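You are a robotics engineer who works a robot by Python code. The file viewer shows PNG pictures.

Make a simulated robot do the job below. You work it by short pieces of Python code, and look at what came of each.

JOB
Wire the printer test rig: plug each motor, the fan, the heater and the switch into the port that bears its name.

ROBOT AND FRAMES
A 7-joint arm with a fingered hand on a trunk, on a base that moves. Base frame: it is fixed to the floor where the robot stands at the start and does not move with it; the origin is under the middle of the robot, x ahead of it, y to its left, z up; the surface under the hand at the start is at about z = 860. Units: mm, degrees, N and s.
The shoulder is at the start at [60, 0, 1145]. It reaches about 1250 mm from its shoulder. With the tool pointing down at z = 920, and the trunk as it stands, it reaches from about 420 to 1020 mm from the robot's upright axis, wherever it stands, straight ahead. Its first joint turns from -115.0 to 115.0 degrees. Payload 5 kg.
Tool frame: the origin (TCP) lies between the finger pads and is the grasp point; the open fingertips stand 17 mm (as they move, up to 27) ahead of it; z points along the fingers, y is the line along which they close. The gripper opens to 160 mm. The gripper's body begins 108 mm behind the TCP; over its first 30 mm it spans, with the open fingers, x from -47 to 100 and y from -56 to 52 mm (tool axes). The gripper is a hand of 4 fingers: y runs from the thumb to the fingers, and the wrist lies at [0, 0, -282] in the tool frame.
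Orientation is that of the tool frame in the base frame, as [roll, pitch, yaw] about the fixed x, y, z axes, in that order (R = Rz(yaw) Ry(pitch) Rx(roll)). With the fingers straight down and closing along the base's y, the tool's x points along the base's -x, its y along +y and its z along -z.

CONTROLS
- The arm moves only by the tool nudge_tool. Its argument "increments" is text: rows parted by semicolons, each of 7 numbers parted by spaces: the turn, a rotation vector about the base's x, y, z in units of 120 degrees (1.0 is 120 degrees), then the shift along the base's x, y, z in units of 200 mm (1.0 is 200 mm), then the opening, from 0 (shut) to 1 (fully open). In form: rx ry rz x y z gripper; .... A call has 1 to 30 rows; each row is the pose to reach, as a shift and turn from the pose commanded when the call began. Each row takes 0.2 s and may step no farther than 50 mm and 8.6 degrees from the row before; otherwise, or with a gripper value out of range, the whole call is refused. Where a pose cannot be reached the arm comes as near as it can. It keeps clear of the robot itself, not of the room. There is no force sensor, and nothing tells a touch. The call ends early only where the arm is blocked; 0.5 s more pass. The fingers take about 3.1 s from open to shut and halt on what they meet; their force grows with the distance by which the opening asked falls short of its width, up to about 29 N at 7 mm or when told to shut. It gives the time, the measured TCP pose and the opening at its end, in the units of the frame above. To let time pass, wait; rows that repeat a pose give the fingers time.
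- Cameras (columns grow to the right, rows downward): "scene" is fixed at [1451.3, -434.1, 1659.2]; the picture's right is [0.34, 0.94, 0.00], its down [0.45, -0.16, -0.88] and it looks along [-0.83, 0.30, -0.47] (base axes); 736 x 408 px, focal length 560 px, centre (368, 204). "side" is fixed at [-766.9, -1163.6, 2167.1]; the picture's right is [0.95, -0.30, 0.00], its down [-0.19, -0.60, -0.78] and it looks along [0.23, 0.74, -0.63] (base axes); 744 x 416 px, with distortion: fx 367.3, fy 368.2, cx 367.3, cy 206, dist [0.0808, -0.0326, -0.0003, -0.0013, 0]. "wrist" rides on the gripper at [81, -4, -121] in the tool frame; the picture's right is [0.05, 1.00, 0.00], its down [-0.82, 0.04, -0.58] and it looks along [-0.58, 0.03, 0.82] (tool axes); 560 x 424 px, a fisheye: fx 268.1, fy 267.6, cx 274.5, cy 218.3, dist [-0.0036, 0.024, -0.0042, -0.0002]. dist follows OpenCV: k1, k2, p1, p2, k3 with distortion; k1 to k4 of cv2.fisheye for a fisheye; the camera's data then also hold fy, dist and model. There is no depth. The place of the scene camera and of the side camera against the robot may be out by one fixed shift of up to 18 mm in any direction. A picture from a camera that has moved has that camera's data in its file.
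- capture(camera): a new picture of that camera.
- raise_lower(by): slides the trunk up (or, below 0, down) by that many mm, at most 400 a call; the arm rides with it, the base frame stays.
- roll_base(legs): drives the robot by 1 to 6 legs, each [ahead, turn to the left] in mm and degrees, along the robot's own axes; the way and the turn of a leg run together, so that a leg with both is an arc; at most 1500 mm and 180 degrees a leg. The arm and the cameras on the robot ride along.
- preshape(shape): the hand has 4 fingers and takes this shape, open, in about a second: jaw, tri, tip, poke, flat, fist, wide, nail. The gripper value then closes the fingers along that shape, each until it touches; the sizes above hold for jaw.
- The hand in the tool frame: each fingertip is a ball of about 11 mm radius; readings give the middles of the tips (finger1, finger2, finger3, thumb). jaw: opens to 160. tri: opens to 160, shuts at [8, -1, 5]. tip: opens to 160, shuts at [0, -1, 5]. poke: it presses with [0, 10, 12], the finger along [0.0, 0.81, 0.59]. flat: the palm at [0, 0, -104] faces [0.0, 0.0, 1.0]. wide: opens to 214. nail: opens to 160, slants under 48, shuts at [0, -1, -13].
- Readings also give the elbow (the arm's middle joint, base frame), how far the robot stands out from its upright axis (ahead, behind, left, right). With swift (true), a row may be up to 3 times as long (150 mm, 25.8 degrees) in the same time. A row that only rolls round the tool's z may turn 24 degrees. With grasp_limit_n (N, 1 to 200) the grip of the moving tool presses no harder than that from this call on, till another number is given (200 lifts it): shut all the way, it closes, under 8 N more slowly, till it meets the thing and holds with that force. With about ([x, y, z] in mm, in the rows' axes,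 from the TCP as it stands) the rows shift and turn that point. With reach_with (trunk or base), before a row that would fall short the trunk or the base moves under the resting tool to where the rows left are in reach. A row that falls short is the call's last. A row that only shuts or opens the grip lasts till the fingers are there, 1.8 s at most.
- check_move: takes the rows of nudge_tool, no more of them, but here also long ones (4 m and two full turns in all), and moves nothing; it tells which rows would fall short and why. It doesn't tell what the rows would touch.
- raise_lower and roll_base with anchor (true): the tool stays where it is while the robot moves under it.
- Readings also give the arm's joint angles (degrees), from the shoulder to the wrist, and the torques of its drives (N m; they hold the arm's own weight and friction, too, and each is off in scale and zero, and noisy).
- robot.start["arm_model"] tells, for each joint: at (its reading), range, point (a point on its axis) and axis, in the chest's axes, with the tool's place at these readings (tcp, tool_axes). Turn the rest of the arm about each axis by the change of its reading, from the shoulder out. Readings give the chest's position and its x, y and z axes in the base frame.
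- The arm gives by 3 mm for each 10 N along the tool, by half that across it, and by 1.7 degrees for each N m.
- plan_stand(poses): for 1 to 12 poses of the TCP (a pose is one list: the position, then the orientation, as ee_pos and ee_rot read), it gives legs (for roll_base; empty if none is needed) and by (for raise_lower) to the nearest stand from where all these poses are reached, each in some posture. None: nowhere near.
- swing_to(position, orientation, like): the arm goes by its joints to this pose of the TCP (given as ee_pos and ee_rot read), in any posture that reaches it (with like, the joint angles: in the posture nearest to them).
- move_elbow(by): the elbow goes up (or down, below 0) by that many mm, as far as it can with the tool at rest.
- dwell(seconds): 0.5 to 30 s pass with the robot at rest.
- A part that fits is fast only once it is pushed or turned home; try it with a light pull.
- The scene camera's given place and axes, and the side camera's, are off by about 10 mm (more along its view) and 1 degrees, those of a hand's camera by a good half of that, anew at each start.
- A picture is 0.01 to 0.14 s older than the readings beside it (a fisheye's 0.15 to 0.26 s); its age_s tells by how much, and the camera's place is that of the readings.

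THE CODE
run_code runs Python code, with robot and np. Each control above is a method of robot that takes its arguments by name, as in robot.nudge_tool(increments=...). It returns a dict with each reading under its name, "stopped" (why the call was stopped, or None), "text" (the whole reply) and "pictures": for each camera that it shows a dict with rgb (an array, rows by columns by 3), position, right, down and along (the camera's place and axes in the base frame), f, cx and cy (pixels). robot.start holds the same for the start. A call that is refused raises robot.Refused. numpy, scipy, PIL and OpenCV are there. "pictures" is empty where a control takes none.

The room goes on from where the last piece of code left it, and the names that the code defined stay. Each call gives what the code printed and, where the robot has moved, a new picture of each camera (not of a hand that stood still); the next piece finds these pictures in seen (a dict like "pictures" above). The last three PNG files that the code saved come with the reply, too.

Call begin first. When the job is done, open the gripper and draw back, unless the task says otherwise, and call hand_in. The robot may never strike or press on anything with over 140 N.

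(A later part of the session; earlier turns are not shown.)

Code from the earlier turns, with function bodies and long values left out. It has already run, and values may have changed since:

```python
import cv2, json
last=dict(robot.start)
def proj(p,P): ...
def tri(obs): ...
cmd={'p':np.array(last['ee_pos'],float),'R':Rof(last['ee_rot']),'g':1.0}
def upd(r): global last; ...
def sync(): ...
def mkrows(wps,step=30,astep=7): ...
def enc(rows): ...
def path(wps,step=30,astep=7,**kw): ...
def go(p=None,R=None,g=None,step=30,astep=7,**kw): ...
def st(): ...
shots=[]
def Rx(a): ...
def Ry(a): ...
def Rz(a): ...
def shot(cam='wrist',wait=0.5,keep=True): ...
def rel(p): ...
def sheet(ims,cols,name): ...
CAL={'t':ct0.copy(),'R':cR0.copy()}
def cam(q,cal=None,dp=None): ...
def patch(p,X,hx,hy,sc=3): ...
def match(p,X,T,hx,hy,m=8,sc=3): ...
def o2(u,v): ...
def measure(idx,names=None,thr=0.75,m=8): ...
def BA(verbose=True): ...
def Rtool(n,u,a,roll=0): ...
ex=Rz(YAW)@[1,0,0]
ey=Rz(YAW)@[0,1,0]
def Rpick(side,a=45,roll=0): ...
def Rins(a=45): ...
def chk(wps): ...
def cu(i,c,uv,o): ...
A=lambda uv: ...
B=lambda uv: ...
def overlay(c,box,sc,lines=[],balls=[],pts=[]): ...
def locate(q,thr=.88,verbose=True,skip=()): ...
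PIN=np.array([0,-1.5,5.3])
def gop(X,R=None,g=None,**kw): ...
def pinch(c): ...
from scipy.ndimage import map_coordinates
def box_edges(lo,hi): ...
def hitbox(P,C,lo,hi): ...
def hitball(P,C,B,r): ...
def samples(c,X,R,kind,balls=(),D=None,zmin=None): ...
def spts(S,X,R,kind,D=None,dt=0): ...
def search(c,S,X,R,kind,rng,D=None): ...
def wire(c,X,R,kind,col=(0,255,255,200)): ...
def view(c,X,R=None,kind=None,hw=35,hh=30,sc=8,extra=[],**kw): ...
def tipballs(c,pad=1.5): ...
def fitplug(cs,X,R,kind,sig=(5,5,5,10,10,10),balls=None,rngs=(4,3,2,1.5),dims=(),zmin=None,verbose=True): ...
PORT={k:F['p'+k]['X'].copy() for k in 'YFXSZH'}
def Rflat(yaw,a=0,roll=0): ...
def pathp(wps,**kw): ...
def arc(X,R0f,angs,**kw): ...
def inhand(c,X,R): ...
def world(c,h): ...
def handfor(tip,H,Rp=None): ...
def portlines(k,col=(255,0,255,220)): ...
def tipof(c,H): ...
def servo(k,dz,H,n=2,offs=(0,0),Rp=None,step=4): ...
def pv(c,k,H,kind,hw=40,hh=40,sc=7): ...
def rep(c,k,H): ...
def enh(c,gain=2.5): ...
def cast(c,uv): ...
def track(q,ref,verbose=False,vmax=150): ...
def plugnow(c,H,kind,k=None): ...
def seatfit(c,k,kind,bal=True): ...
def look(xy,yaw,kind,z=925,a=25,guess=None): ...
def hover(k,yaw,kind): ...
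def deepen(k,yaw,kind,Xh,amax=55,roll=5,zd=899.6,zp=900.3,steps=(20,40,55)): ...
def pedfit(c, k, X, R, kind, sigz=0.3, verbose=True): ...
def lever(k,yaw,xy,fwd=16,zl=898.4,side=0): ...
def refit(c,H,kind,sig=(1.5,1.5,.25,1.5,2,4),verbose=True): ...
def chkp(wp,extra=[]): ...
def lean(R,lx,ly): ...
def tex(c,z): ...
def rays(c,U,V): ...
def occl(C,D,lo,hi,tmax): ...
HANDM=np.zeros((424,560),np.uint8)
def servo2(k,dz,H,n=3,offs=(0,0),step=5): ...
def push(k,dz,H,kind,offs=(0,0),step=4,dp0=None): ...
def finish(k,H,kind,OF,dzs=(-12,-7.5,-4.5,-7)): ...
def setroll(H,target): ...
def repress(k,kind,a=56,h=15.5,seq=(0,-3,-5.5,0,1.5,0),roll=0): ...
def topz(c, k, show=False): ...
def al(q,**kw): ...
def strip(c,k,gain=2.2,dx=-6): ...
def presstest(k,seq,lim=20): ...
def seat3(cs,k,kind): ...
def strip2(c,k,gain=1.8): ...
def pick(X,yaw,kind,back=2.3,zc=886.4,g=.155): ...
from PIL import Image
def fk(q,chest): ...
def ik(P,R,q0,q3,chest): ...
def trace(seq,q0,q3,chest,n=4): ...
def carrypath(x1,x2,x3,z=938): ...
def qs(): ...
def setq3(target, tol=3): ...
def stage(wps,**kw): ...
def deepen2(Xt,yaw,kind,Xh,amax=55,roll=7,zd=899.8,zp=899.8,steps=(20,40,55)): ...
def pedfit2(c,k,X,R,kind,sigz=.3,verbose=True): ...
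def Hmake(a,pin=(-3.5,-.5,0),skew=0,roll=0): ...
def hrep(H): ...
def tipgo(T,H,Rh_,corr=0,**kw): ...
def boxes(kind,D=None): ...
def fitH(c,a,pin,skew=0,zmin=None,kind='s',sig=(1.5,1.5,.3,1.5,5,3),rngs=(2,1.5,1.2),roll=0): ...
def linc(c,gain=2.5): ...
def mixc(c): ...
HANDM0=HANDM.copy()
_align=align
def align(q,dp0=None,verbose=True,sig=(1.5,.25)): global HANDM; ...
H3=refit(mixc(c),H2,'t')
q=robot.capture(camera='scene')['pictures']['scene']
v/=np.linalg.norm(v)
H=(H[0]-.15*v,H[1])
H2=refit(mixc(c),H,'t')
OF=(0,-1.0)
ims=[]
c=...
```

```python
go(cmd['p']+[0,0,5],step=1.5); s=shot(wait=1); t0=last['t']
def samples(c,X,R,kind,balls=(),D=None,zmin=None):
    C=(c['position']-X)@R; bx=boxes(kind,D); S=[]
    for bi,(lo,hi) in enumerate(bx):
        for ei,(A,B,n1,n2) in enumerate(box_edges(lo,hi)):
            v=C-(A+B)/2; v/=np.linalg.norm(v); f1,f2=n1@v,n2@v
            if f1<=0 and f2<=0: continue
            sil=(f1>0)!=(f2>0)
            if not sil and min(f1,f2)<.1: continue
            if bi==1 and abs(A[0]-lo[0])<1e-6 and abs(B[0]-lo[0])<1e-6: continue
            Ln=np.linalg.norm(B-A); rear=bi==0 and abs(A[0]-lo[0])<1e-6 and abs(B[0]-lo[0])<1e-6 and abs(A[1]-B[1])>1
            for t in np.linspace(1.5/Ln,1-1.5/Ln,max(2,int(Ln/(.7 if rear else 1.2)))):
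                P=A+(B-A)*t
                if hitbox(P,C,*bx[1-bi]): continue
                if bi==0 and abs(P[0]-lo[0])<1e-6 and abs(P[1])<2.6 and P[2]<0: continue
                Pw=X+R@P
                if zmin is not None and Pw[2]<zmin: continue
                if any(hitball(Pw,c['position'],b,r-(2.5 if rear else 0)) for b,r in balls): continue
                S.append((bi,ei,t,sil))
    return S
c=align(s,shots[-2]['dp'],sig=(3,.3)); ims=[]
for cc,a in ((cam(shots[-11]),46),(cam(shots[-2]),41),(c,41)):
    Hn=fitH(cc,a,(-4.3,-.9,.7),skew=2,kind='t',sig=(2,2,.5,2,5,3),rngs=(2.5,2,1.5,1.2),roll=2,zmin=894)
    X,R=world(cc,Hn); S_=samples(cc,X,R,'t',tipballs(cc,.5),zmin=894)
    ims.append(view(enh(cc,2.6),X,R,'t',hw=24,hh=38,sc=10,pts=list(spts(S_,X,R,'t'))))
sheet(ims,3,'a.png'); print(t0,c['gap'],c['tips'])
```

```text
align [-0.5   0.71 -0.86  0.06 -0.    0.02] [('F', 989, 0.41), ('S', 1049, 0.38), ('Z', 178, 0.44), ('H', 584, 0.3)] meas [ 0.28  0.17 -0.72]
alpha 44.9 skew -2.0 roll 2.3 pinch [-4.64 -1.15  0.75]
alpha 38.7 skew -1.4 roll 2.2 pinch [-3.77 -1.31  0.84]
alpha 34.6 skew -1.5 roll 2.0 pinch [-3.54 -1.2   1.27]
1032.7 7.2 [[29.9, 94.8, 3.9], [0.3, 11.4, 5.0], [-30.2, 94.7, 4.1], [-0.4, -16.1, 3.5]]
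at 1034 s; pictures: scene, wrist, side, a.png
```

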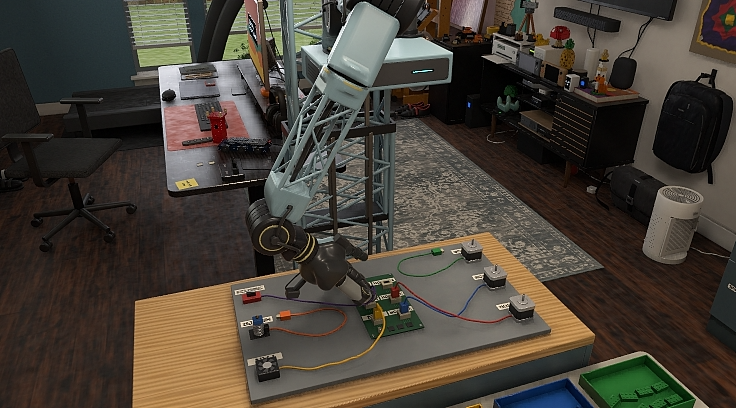

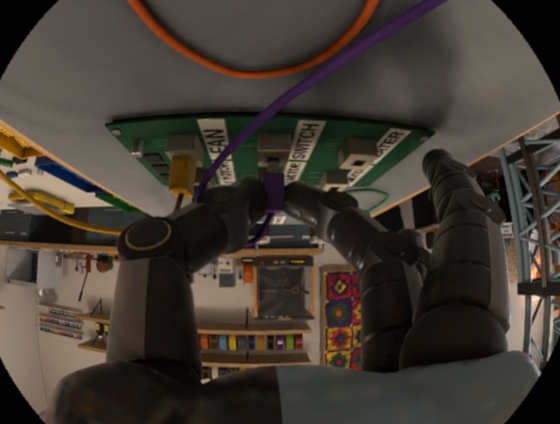

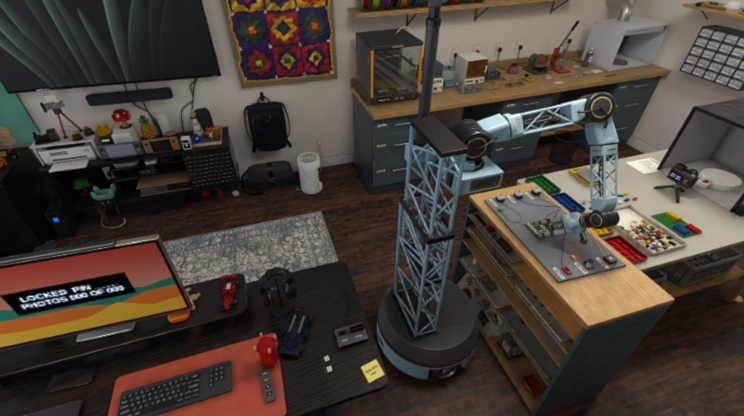

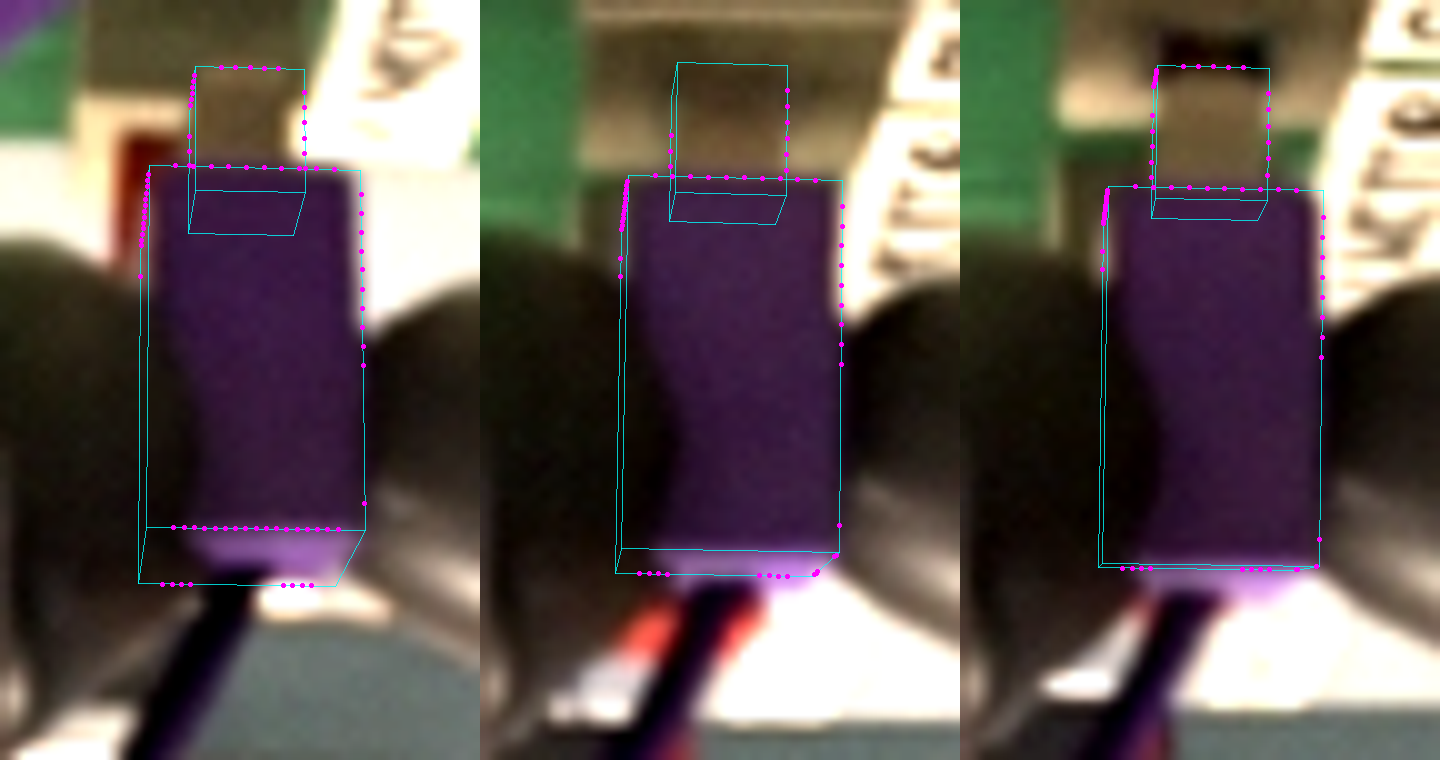

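```python
go(g=.02,grasp_limit_n=4.5); s1=shot(wait=1); t1=last['t']; s2=shot(wait=4); print(t1,last['t'],s1['gap'],s2['gap'],s2['tips'])
sheet([overlay(enh(cam(s),2.4),(250,150,300,226),10) for s in (shots[-3],s1,s2)],3,'a.png')
```

```text
1039.5 1044.2 5.9 5.9 [[29.9, 101.6, 0.8], [0.2, 11.6, 6.3], [-30.2, 101.1, 1.2], [-0.4, -16.0, 4.3]]
at 1045 s; pictures: scene, wrist, side, a.png
```

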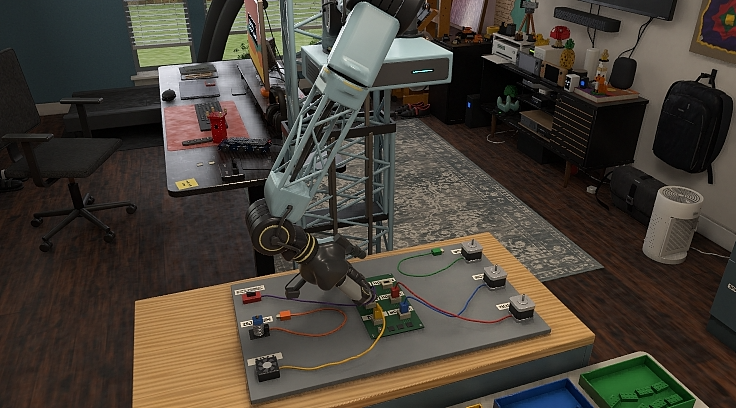

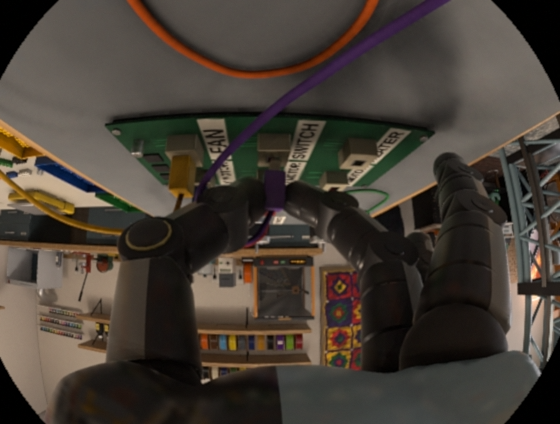

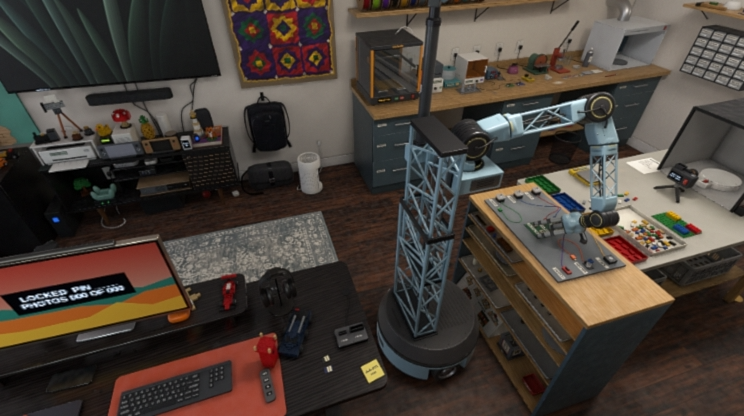

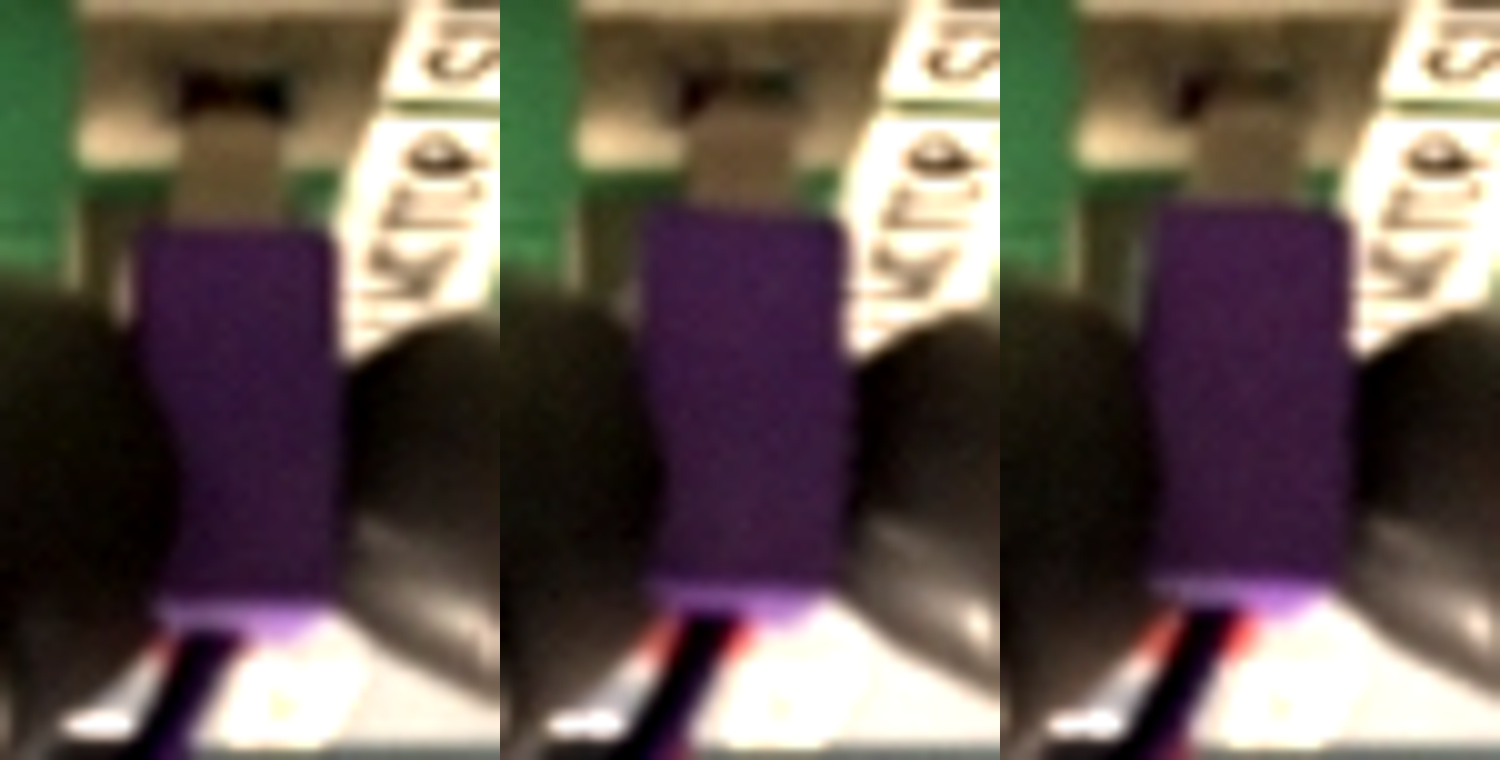

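```python
Rk=Rflat(268.55,-35)
go(cmd['p']+[-8,0,14],step=4); ok=stage([([480,-128,938],Rk),([428,-125,930],Rk)],step=10,astep=3)
def avgshot(n=4,wait=1):
    s=shot(wait=wait); acc=s['rgb'].astype(float)
    for i in range(n-1): acc+=robot.capture(camera='wrist')['pictures']['wrist']['rgb']
    s['rgb']=np.clip(np.round(acc/n),0,255).astype(np.uint8); return s
c=locate(avgshot()); print(c['gap'],last['t'])
import matplotlib; matplotlib.use('Agg'); import matplotlib.pyplot as plt
def prof(c,u0,u1,v0=150,v1=226):
    return np.arange(v0,v1),c['rgb'][v0:v1,u0:u1].astype(float).mean(1)
fig,ax=plt.subplots(2,1,figsize=(12,7))
for a,(u0,u1) in zip(ax,((272,277),(277,280))):
    v,p=prof(c,u0,u1); [a.plot(v,p[:,k],'.-',color='rgb'[k]) for k in range(3)]; a.grid(); a.set_xticks(np.arange(150,226,2))
fig.savefig('b.png'); plt.close(fig)
overlay(enh(c,2),(250,150,300,226),12).save('a.png')
```

```text
every row is in reach
[ 480 -128  938] [   5.7   67.9  -32.   118.6  -99.8  -63.1 -102.9] 5.8
every row is in reach
[ 428 -125  930] [   7.6   68.9  -31.9  123.8  -97.3  -62.1 -110.6] 5.8
loc ['s4', 'lF', 'lS', 'lH', 'pS', 'pZ', 'pH'] dp [-0.52  1.69 -0.51  0.11  0.06  0.12] meas [-0.02  1.2  -0.74] rms 0.06986228913078617
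5.8 1056.4
Traceback (most recent call last):
  File "code137", line 8, in <module>
    import matplotlib; matplotlib.use('Agg'); import matplotlib.pyplot as plt
    ^^^^^^^^^^^^^^^^^
ModuleNotFoundError: No module named 'matplotlib'
at 1059 s; pictures: scene, wrist, side
```

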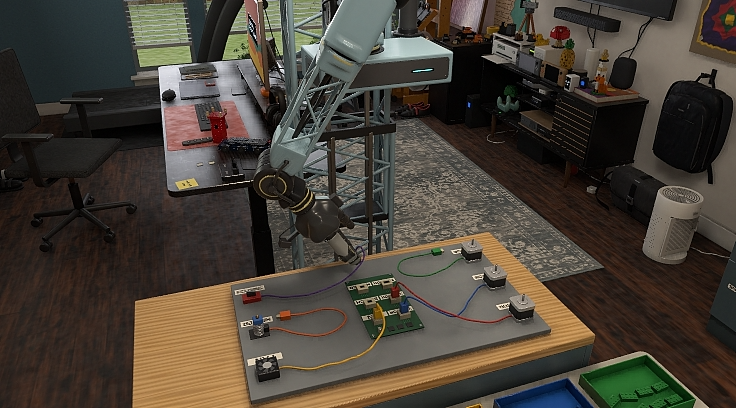

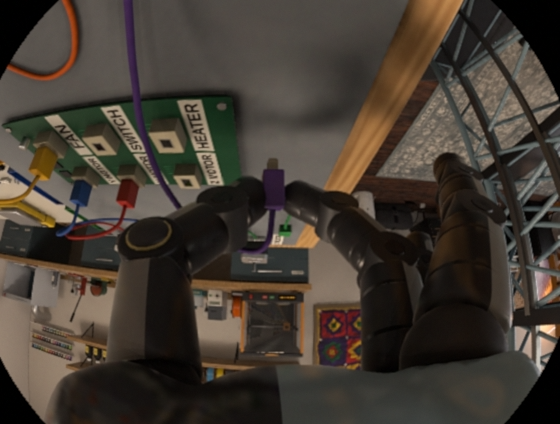

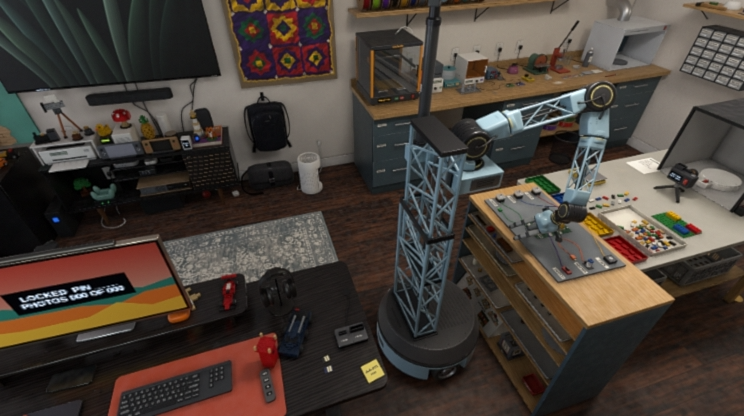

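```python
def vedge(s,u0,u1,v0,v1,w=(1,1,1),sgn=1,gam=1.0):
    im=(s['rgb'].astype(float)/255)**gam; p=(im[:,u0:u1]@np.array(w,float)).mean(1); vs=np.arange(v0,v1,.05)
    d=sgn*(map_coordinates(p,[vs+.5],order=3)-map_coordinates(p,[vs-.5],order=3)); return vs[d.argmax()]
def hedge(s,v0,v1,u0,u1,w=(1,1,1),sgn=1,gam=1.0):
    im=(s['rgb'].astype(float)/255)**gam; p=(im[v0:v1]@np.array(w,float)).mean(0); us=np.arange(u0,u1,.05)
    d=sgn*(map_coordinates(p,[us+.5],order=3)-map_coordinates(p,[us-.5],order=3)); return us[d.argmax()]
old=[s for s in shots if abs(s['cp'][0]-428)<3 and s['cp'][2]>925 and abs(s['cR'][0,1]+1)<.01]
for s in old:
    print(s['gap'],'tip %.2f front %.2f reartop %.2f rearbot %.2f | L %.2f R %.2f nL %.2f nR %.2f'%(vedge(s,271,275,152,164,sgn=-1),vedge(s,266,269,164,174,sgn=-1)/2+vedge(s,279,282,164,174,sgn=-1)/2,vedge(s,273,280,200,208,(1,0,1)),vedge(s,277,280,205,215,(0,1,0)),
      hedge(s,172,176,258,268,sgn=-1),hedge(s,172,178,279,289),hedge(s,162,167,264,271,sgn=-1),hedge(s,162,167,274,281)))
sheet([overlay(enh(cam(s),2),(250,150,300,226),10) for s in old],4,'a.png')
```

```text
9.0 tip 159.10 front 169.00 reartop 205.70 rearbot 211.75 | L 261.55 R 282.50 nL 266.15 nR 276.30
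7.2 tip 159.00 front 168.88 reartop 205.40 rearbot 211.55 | L 261.55 R 282.50 nL 266.30 nR 276.35
7.2 tip 159.00 front 168.98 reartop 205.40 rearbot 211.60 | L 261.55 R 282.50 nL 266.35 nR 276.30
5.8 tip 157.70 front 168.73 reartop 205.60 rearbot 210.15 | L 262.50 R 283.70 nL 266.55 nR 277.55
at 1059 s; pictures: a.png
```

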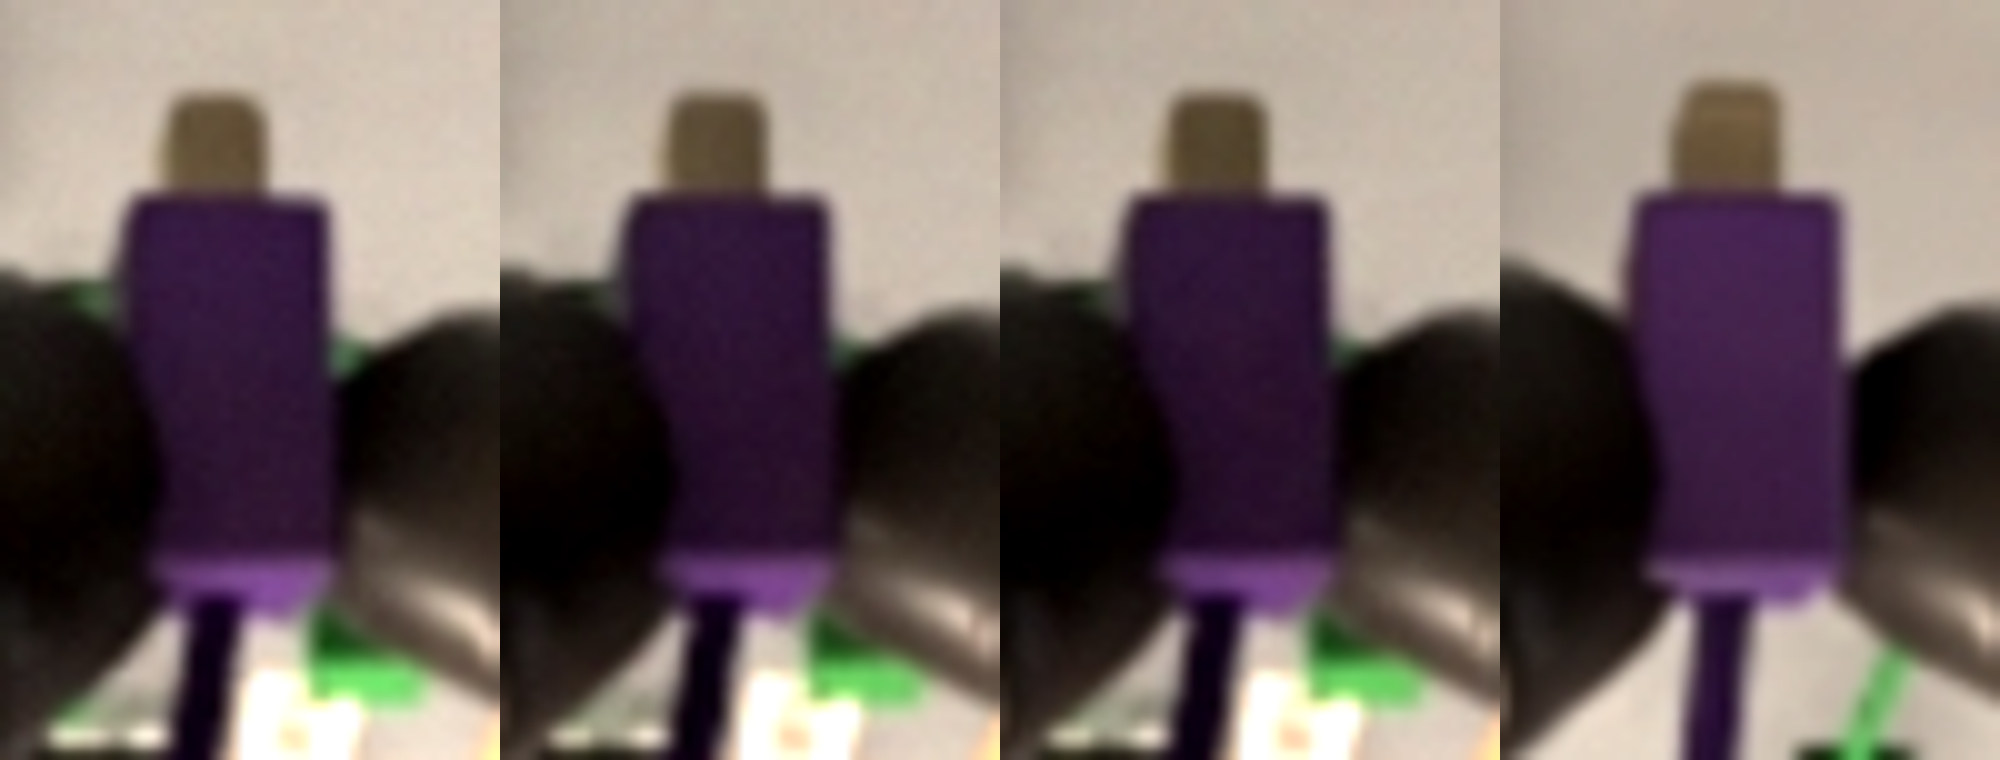

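```python
for s in old:
    g=2.2; print(s['gap'],'tip %.2f front %.2f reartop %.2f rearbot %.2f | L %.2f R %.2f nL %.2f nR %.2f'%(vedge(s,271,275,152,164,sgn=-1,gam=g),vedge(s,266,269,164,174,sgn=-1,gam=g)/2+vedge(s,279,282,164,174,sgn=-1,gam=g)/2,vedge(s,273,280,200,208,(1,0,1),gam=g),vedge(s,277,280,205,215,(0,1,0),gam=g),
      hedge(s,172,176,258,268,sgn=-1,gam=g),hedge(s,172,178,279,289,gam=g),hedge(s,162,167,264,271,sgn=-1,gam=g),hedge(s,162,167,274,281,gam=g)))
def modeledges(c,H,kind='t'):
    (lo,hi),(nl,nh)=boxes(kind); X,R=world(c,H)
    return proj(c,X+np.array([[nh[0],0,nh[2]],[hi[0],0,hi[2]],[lo[0],-1.5,hi[2]],[lo[0],-3,lo[2]]])@R.T)[:,1]
for a in (42,45.6): print(a,modeledges(c,Hmake(a,(-4.95,-1.5,.9),2,3)))
H=Hmake(42,(-4.9,-1.0,.9),1.5,3)
T0=PORT['H']+ey*(11.35+3.9+4.5)
if chkp([(T0+[0,0,45],Rk),(T0+[0,0,18],Rk)]):
    tipgo(T0+[0,0,22],H,Rk,step=10); tipgo(T0+[0,0,4],H,Rk,step=4); c=align(shot(),sig=(3,.3)); corr=-c['dp'][:3]
    e=tipof(c,H)-PORT['H']; print('tip',e@ex,e@ey,e[2]); pv(enh(c,2),'H',H,'t',hw=45,hh=45,sc=9).save('a.png')
```

```text
9.0 tip 158.75 front 168.70 reartop 206.10 rearbot 212.20 | L 261.25 R 282.75 nL 265.65 nR 276.45
7.2 tip 158.70 front 168.63 reartop 205.80 rearbot 212.00 | L 261.20 R 282.85 nL 266.00 nR 276.50
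7.2 tip 158.65 front 168.65 reartop 205.80 rearbot 212.00 | L 261.20 R 282.80 nL 266.05 nR 276.45
5.8 tip 157.55 front 168.55 reartop 206.05 rearbot 210.50 | L 262.25 R 284.10 nL 266.45 nR 277.70
42 [158.4  168.97 205.65 209.92]
45.6 [158.98 168.78 204.74 210.73]
every row is in reach
align [-0.22  0.37 -0.    0.04  0.18  0.16] [('Y', 719, 0.48), ('F', 1474, 0.36), ('X', 527, 0.4), ('S', 1333, 0.29), ('Z', 360, 0.27), ('H', 1926, 0.57)] meas [-0.26  0.78  0.72]
tip -0.3086466965016819 20.135745214252502 3.9861398669501114
at 1068 s; pictures: scene, wrist, side, a.png
```

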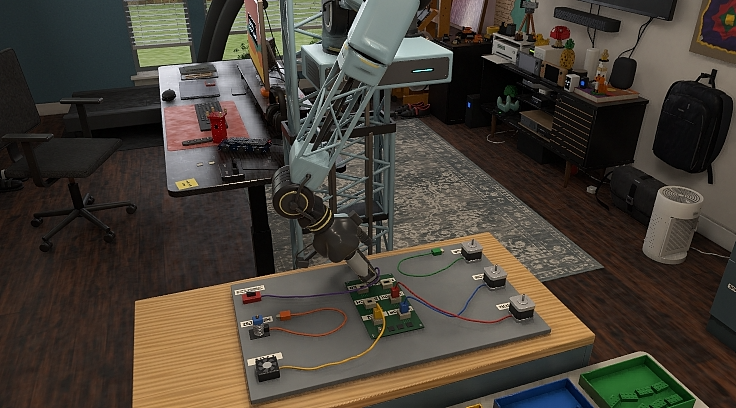

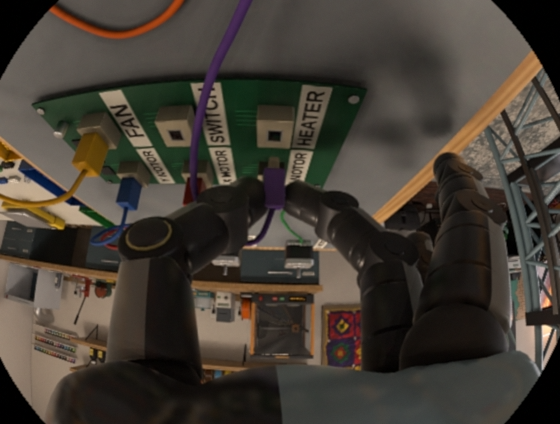

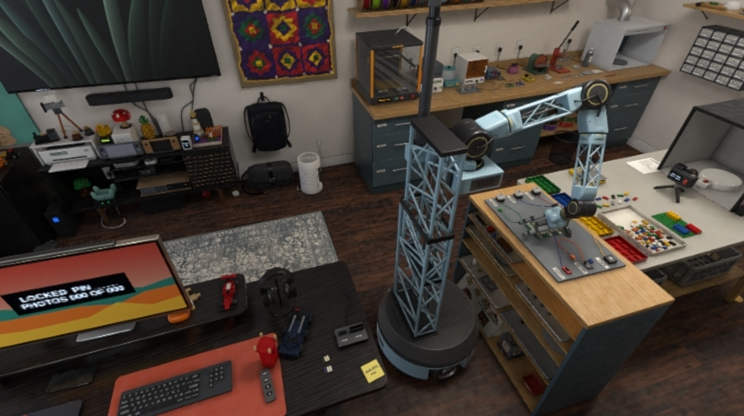

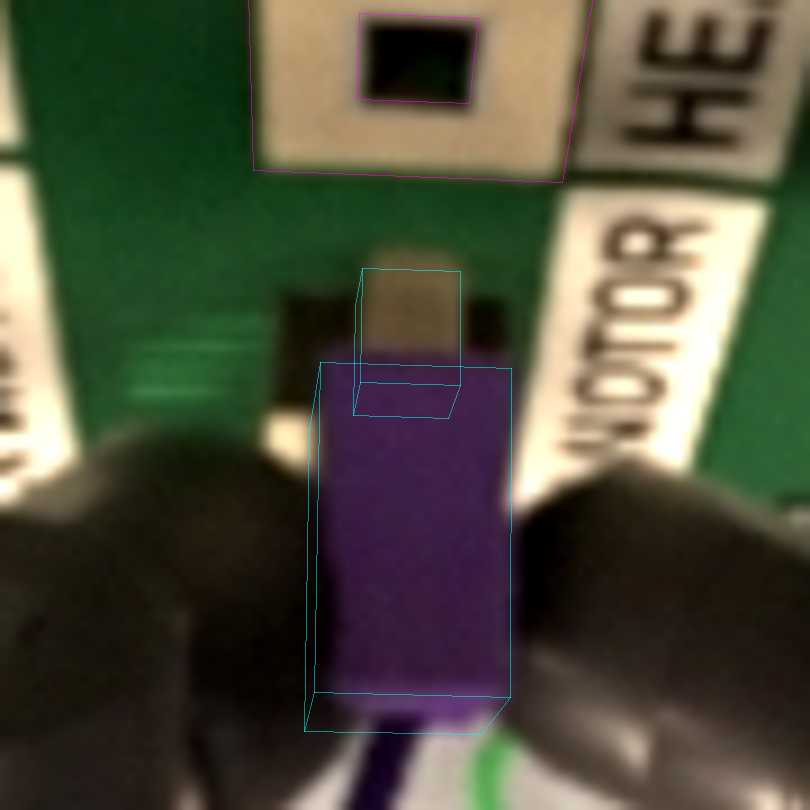

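```python
def hfit(c,H,da=0,zmin=None,sd=.15,kind='t'):
    X,R=world(c,H); pw=c['P']+c['R']@PIN; Q=R@Ry(da)@R.T; X=pw+Q@(X-pw); R=Q@R
    X,R=fitplug([c],X,R,kind,sig=(2,1.5,sd,1,5,2),balls=[tipballs(c,.5)],zmin=zmin,rngs=(2.5,2,1.5,1.2),verbose=False); H=inhand(c,X,R); hrep(H); return H
H=fitH(c,42,(-5.9,-1.0,.9),1.5,kind='t',sig=(1,1.5,.15,1,2,2),rngs=(1.5,1.2),roll=3); ims=[view(enh(c,2.2),*world(c,H),'t',hw=20,hh=38,sc=8)]
tipgo(T0+[0,0,-3],H,Rk,corr,step=2); p0=cmd['p'].copy(); Hc=H
for d,da in ((4,0),(7,5),(10,7),(13,7)):
    go(p0-ey*d,step=1); c=align(shot(),shots[-2]['dp'],verbose=False,sig=(3,.3)); e=tipof(c,H)-PORT['H']; print(d,'rigid tip',np.round([e@ex,e@ey,e[2]],2),c['gap'],end=' ')
    Hc=hfit(c,Hc,da,zmin=894); X,R=world(c,Hc); print('   far edge in plug',np.round((PORT['H']+11.35*ey-X)@R,2)); ims.append(view(enh(c,2.2),X,R,'t',hw=20,hh=38,sc=8))
sheet(ims,5,'a.png')
```

```text
alpha 42.0 skew -1.2 roll 3.1 pinch [-5.44 -0.8   0.89]
4 rigid tip [ 0.37 16.09 -2.83] 4.5 alpha 46.9 skew -0.4 roll 3.3 pinch [-5.62  0.16  0.41]
   far edge in plug [15.94  1.3   6.62]
7 rigid tip [-0.11 13.33 -3.01] 4.7 alpha 52.5 skew -0.4 roll 3.7 pinch [-5.72  1.02  0.33]
   far edge in plug [14.84  2.64  5.84]
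10 rigid tip [ 0.21 10.14 -2.79] 5.2 alpha 59.1 skew -0.8 roll 3.3 pinch [-5.75  1.69  0.38]
   far edge in plug [14.49  2.79  5.07]
13 rigid tip [-0.36  6.98 -3.06] 5.2 alpha 67.5 skew -1.3 roll 2.7 pinch [-5.43  1.27  0.25]
   far edge in plug [14.33  2.73  4.71]
at 1088 s; pictures: scene, wrist, side, a.png
```

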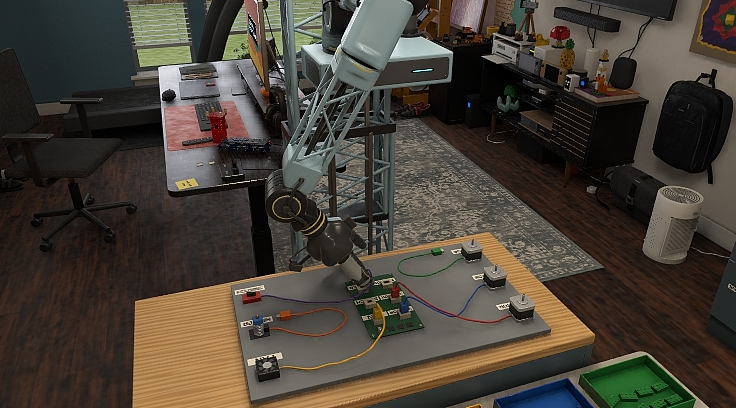

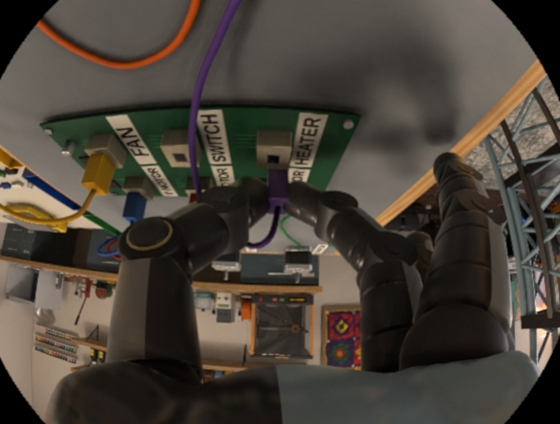

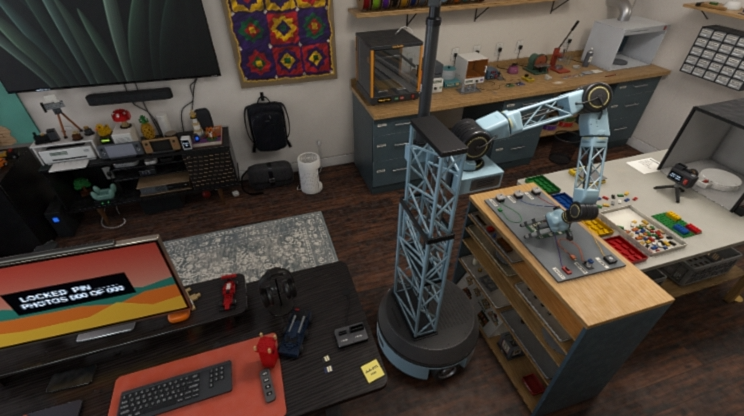

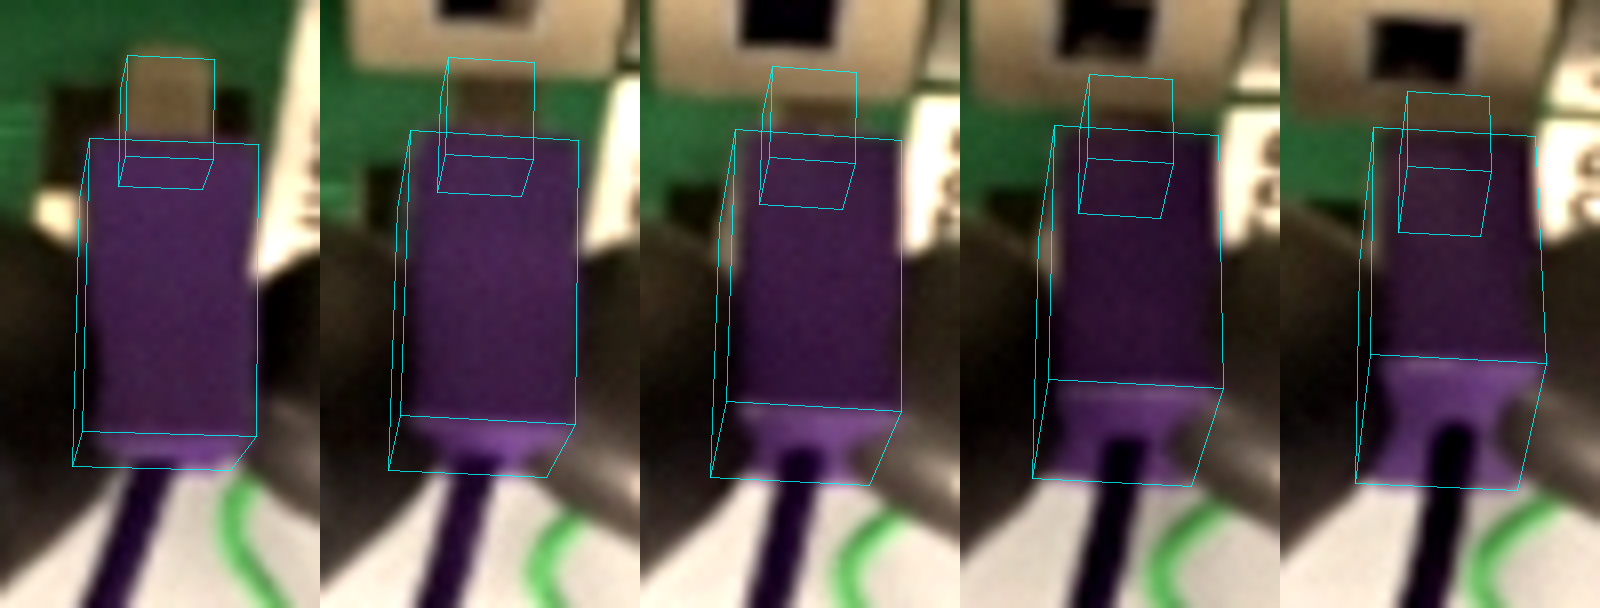

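```python
def along_ray(H,d):
    v=H[0]-CAL['t']; v/=np.linalg.norm(v); return (H[0]+d*v,H[1])
Hc=along_ray(Hc,-.95)
go(p0-ey*7,step=1.5); go(cmd['p']+[0,0,10],step=3); c=align(shot(),shots[-2]['dp'],verbose=False,sig=(3,.3)); H=hfit(c,Hc,-6)
ims=[view(enh(c,2.2),*world(c,H),'t',hw=20,hh=38,sc=8)]
def touch(k,side,H,corr,R,kind='t',axis=None,hw=11.3,start=2.5,maxn=5,need=2.5):
    # side +1: far face, -1: near face; returns the depth error of the in-hand model
    axis=ey if axis is None else axis; nh=boxes(kind)[1][1][2]
    T=PORT[k]+side*axis*(hw+nh+start)
    tipgo(T+[0,0,5],H,R,corr,step=5); tipgo(T+[0,0,-3],H,R,corr,step=2); p0=cmd['p'].copy()
    c=align(shot(),shots[-2]['dp'],verbose=False,sig=(3,.3)); H0=hfit(c,H,0,894,sd=.05,kind=kind); al_=lambda H:np.degrees(np.arctan2(H[1][2,0],H[1][0,0])); a0=al_(H0); Hc=H0
    for i in range(maxn):
        go(p0-side*axis*(start+.8+i*1.0),step=1); c=align(shot(),shots[-2]['dp'],verbose=False,sig=(3,.3)); Hc=hfit(c,Hc,side*1.5,894,sd=.05,kind=kind)
        if side*(al_(Hc)-a0)>need: break
    X,Rp=world(c,Hc); e=(PORT[k]+side*hw*axis-X)@Rp
    tipe=(X+Rp@[18.3-.7,0,side*nh]-PORT[k])@axis*side-hw; gap=min(side*e[2]-nh,tipe)
    print('side',side,'edge in plug',np.round(e,2),'gap by model',round(gap,2),'dp',c['dp'][:3]); im=view(enh(c,2.2),X,Rp,kind,hw=20,hh=38,sc=8)
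    go(p0,step=1.5); go(p0+[0,0,8],step=3)
    return -side*gap,Hc,im
P,R=handfor(PORT['H']+ey*18+[0,0,8],H); go(P+corr,R,step=3,astep=2)
d1,H1,im=touch('H',1,H,corr,R); ims.append(im)
d2,H2,im=touch('H',-1,H,corr,R); ims.append(im)
print(d1,d2,last['t']); sheet(ims,3,'a.png')
```

```text
alpha 64.0 skew -0.6 roll 2.3 pinch [-4.83  1.31 -0.67]
alpha 63.5 skew -2.3 roll 1.9 pinch [-5.11  3.02 -0.6 ]
alpha 63.3 skew -2.4 roll 1.7 pinch [-5.25  2.78 -0.44]
alpha 66.5 skew -1.9 roll 1.6 pinch [-5.03  2.51 -0.59]
side 1 edge in plug [15.04  0.92  3.53] gap by model -0.37 dp [-0.42  0.84  0.12]
alpha 66.1 skew 0.6 roll 2.1 pinch [-4.77  1.35 -0.83]
alpha 58.7 skew -0.6 roll 2.1 pinch [-5.35  1.8  -0.29]
side -1 edge in plug [14.67  0.4  -4.3 ] gap by model 0.4 dp [-0.23  0.64  0.17]
0.3701984298510208 0.40152844185266234 1107.1
at 1107 s; pictures: scene, wrist, side, a.png
```

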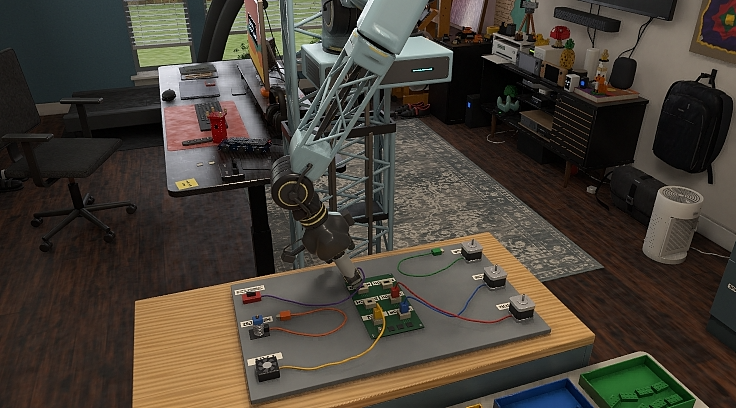

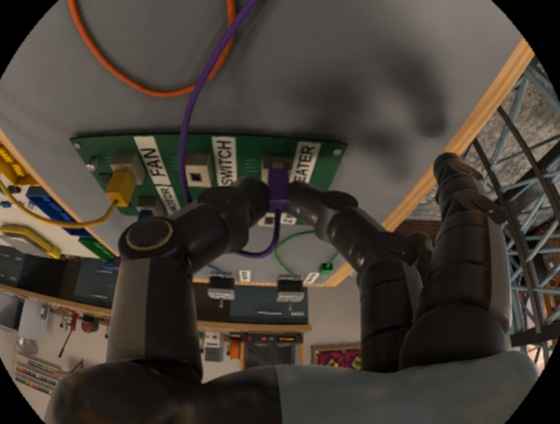

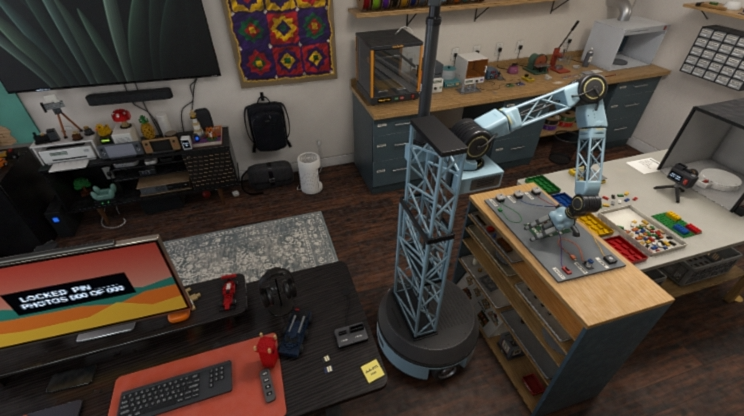

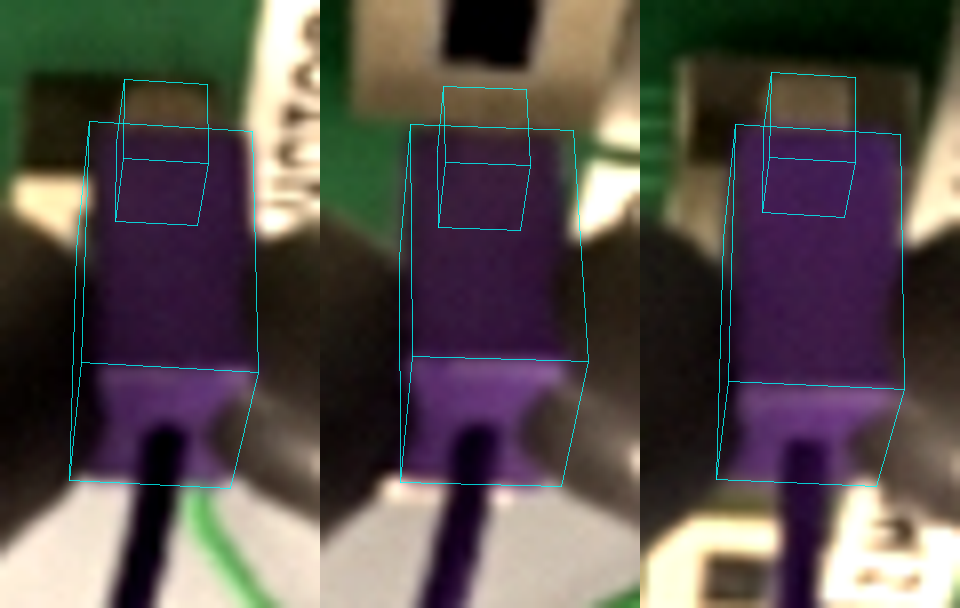

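```python
def setdepth(H,z):
    for i in range(3):
        H=along_ray(H,z-((PIN-H[0])@H[1])[2])
    return H
ZP=-.05
c=align(shot(),shots[-2]['dp'],verbose=False,sig=(3,.3)); H=setdepth(hfit(c,H2,3,894,sd=.05),ZP); hrep(H)
servo.corr=-c['dp'][:3]; OF=(0,0)
P,R=handfor(PORT['S']+[0,0,6],H)
if chkp([],[(P,R),(P-[0,0,16],R)]):
    go(P+servo.corr,R,step=6,astep=2); c=align(shot(),shots[-2]['dp'],sig=(3,.3)); H=setdepth(hfit(c,H,0,894,sd=.05),ZP); print(last['joint torques'])
    servo.corr=-c['dp'][:3]; c=servo2('S',2,H,n=1,offs=OF,step=2); H=setdepth(hfit(c,H,0,894,sd=.05),ZP); e=tipof(c,H)-PORT['S']; print('tip',e@ex,e@ey,e[2],last['joint torques'])
    pv(enh(c,2.2),'S',H,'t',hw=40,hh=42,sc=10).save('a.png')
```

```text
alpha 60.6 skew -1.2 roll 1.8 pinch [-5.26  1.84 -0.17]
alpha 60.6 skew -1.2 roll 1.8 pinch [-5.34  1.85 -0.05]
every row is in reach
align [-0.43  0.21 -0.37 -0.04  0.    0.11] [('F', 1471, 0.34), ('S', 1290, 0.44), ('Z', 196, 0.27), ('H', 819, 0.43)] meas [ 0.98 -0.27  0.09]
alpha 60.0 skew -2.0 roll 1.3 pinch [-5.38  2.98  0.02]
[-2.02, -41.72, -6.44, -1.14, 0.11, -1.75, 0.37]
tip rel [-0.49 -0.21  2.2 ] dp [-0.83  0.02 -0.17 -0.01  0.16  0.1 ] corr [ 0.43 -0.21  0.37] [-40.74, -7.4, -1.16]
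alpha 60.3 skew -2.0 roll 1.0 pinch [-5.24  2.42 -0.06]
tip 0.09824145450271095 -0.12264120793968329 2.289160099352671 [-1.47, -40.74, -7.4, -1.16, -0.05, -1.39, 0.4]
at 1112 s; pictures: scene, wrist, side, a.png
```

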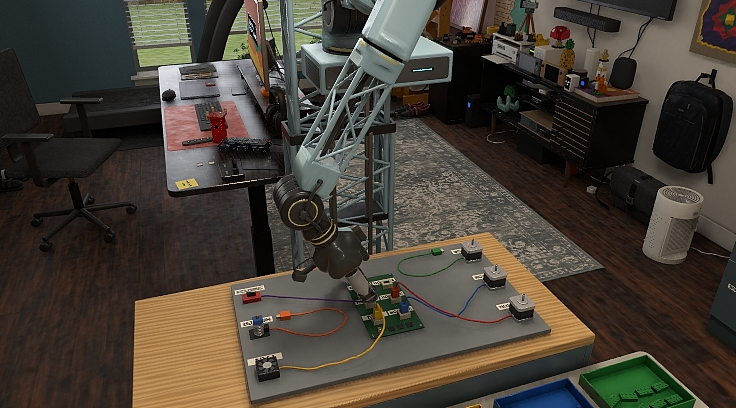

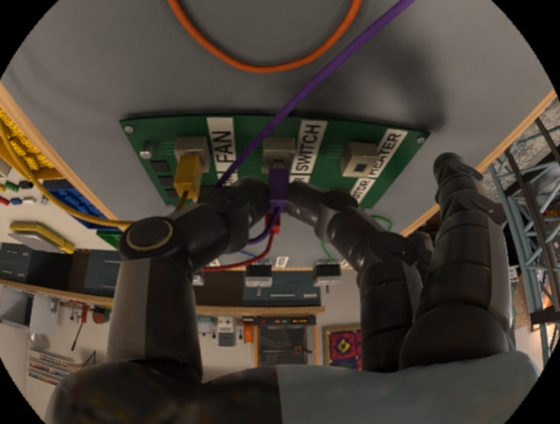

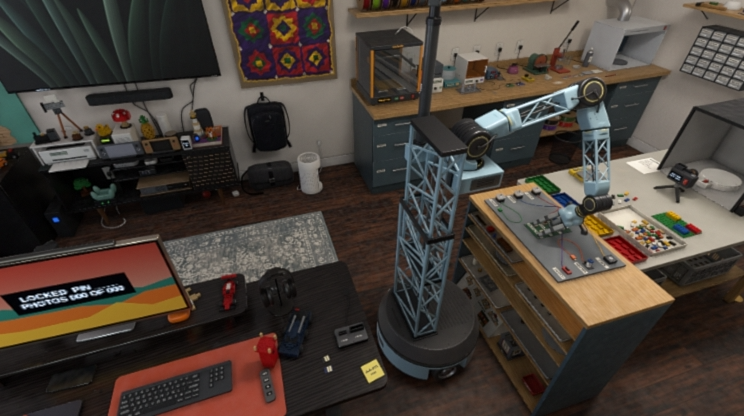

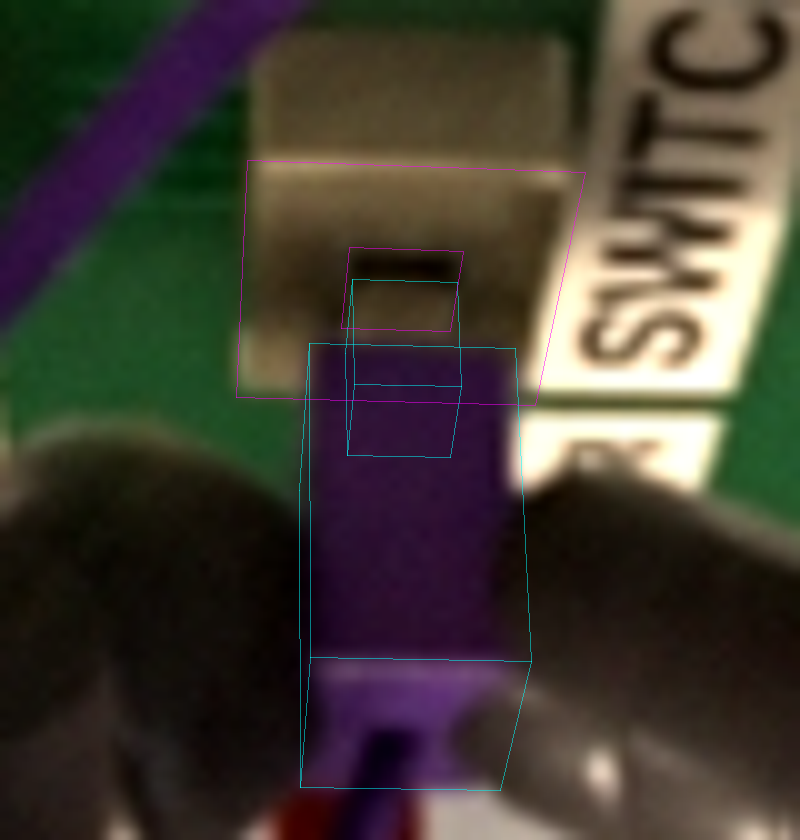

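```python
def down(k,H,steps,kind='t',ims=None,zp=None):
    Hc=H
    for d in steps:
        go(cmd['p']-[0,0,d],step=1); c=align(shot(),shots[-2]['dp'],verbose=False,sig=(3,.3)); e=tipof(c,H)-PORT[k]
        Hc=hfit(c,Hc,0,894,sd=.05,kind=kind); f=tipof(c,Hc)-PORT[k]
        print('  rigid',np.round([e@ex,e@ey,e[2]],2),'fit',np.round([f@ex,f@ey,f[2]],2),'dp',np.round(c['dp'][:3],2),last['joint torques'][:4],c['gap'])
        if ims is not None: ims.append(pv(enh(c,2.4),k,Hc,kind,hw=22,hh=36,sc=8))
        if f[2]-e[2]>.9 and f[2]>-2.2: print('caught'); break
    return c,Hc
ims=[]; c,Hc=down('S',H,(1.8,1.3,1.2,1.2),ims=ims); sheet(ims,4,'a.png')
```

```text
alpha 60.6 skew -1.8 roll 0.7 pinch [-5.16  2.84 -0.06]
  rigid [0.06 0.36 0.93] fit [-0.46  0.45  1.02] dp [-0.87  0.49  0.27] [-1.37, -40.48, -7.65, -1.85] 4.9
alpha 61.5 skew -0.6 roll 0.4 pinch [-4.82  2.62 -0.13]
  rigid [ 0.34  0.2  -0.35] fit [-0.46  0.58  0.15] dp [-0.65  0.41  0.3 ] [-1.24, -39.57, -7.35, -1.7] 5.0
alpha 60.8 skew 0.3 roll 0.4 pinch [-4.74  2.51 -0.07]
  rigid [ 0.35  0.35 -1.33] fit [-0.68  0.5  -0.7 ] dp [-0.61  0.48  0.52] [-0.31, -38.9, -7.85, -0.69] 5.0
alpha 60.4 skew -0.3 roll 0.1 pinch [-4.48  2.55 -0.02]
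  rigid [ 0.58  0.42 -2.13] fit [-0.24  0.44 -1.27] dp [-0.39  0.54  0.92] [0.48, -38.21, -7.12, -2.23] 5.2
at 1117 s; pictures: scene, wrist, side, a.png
```

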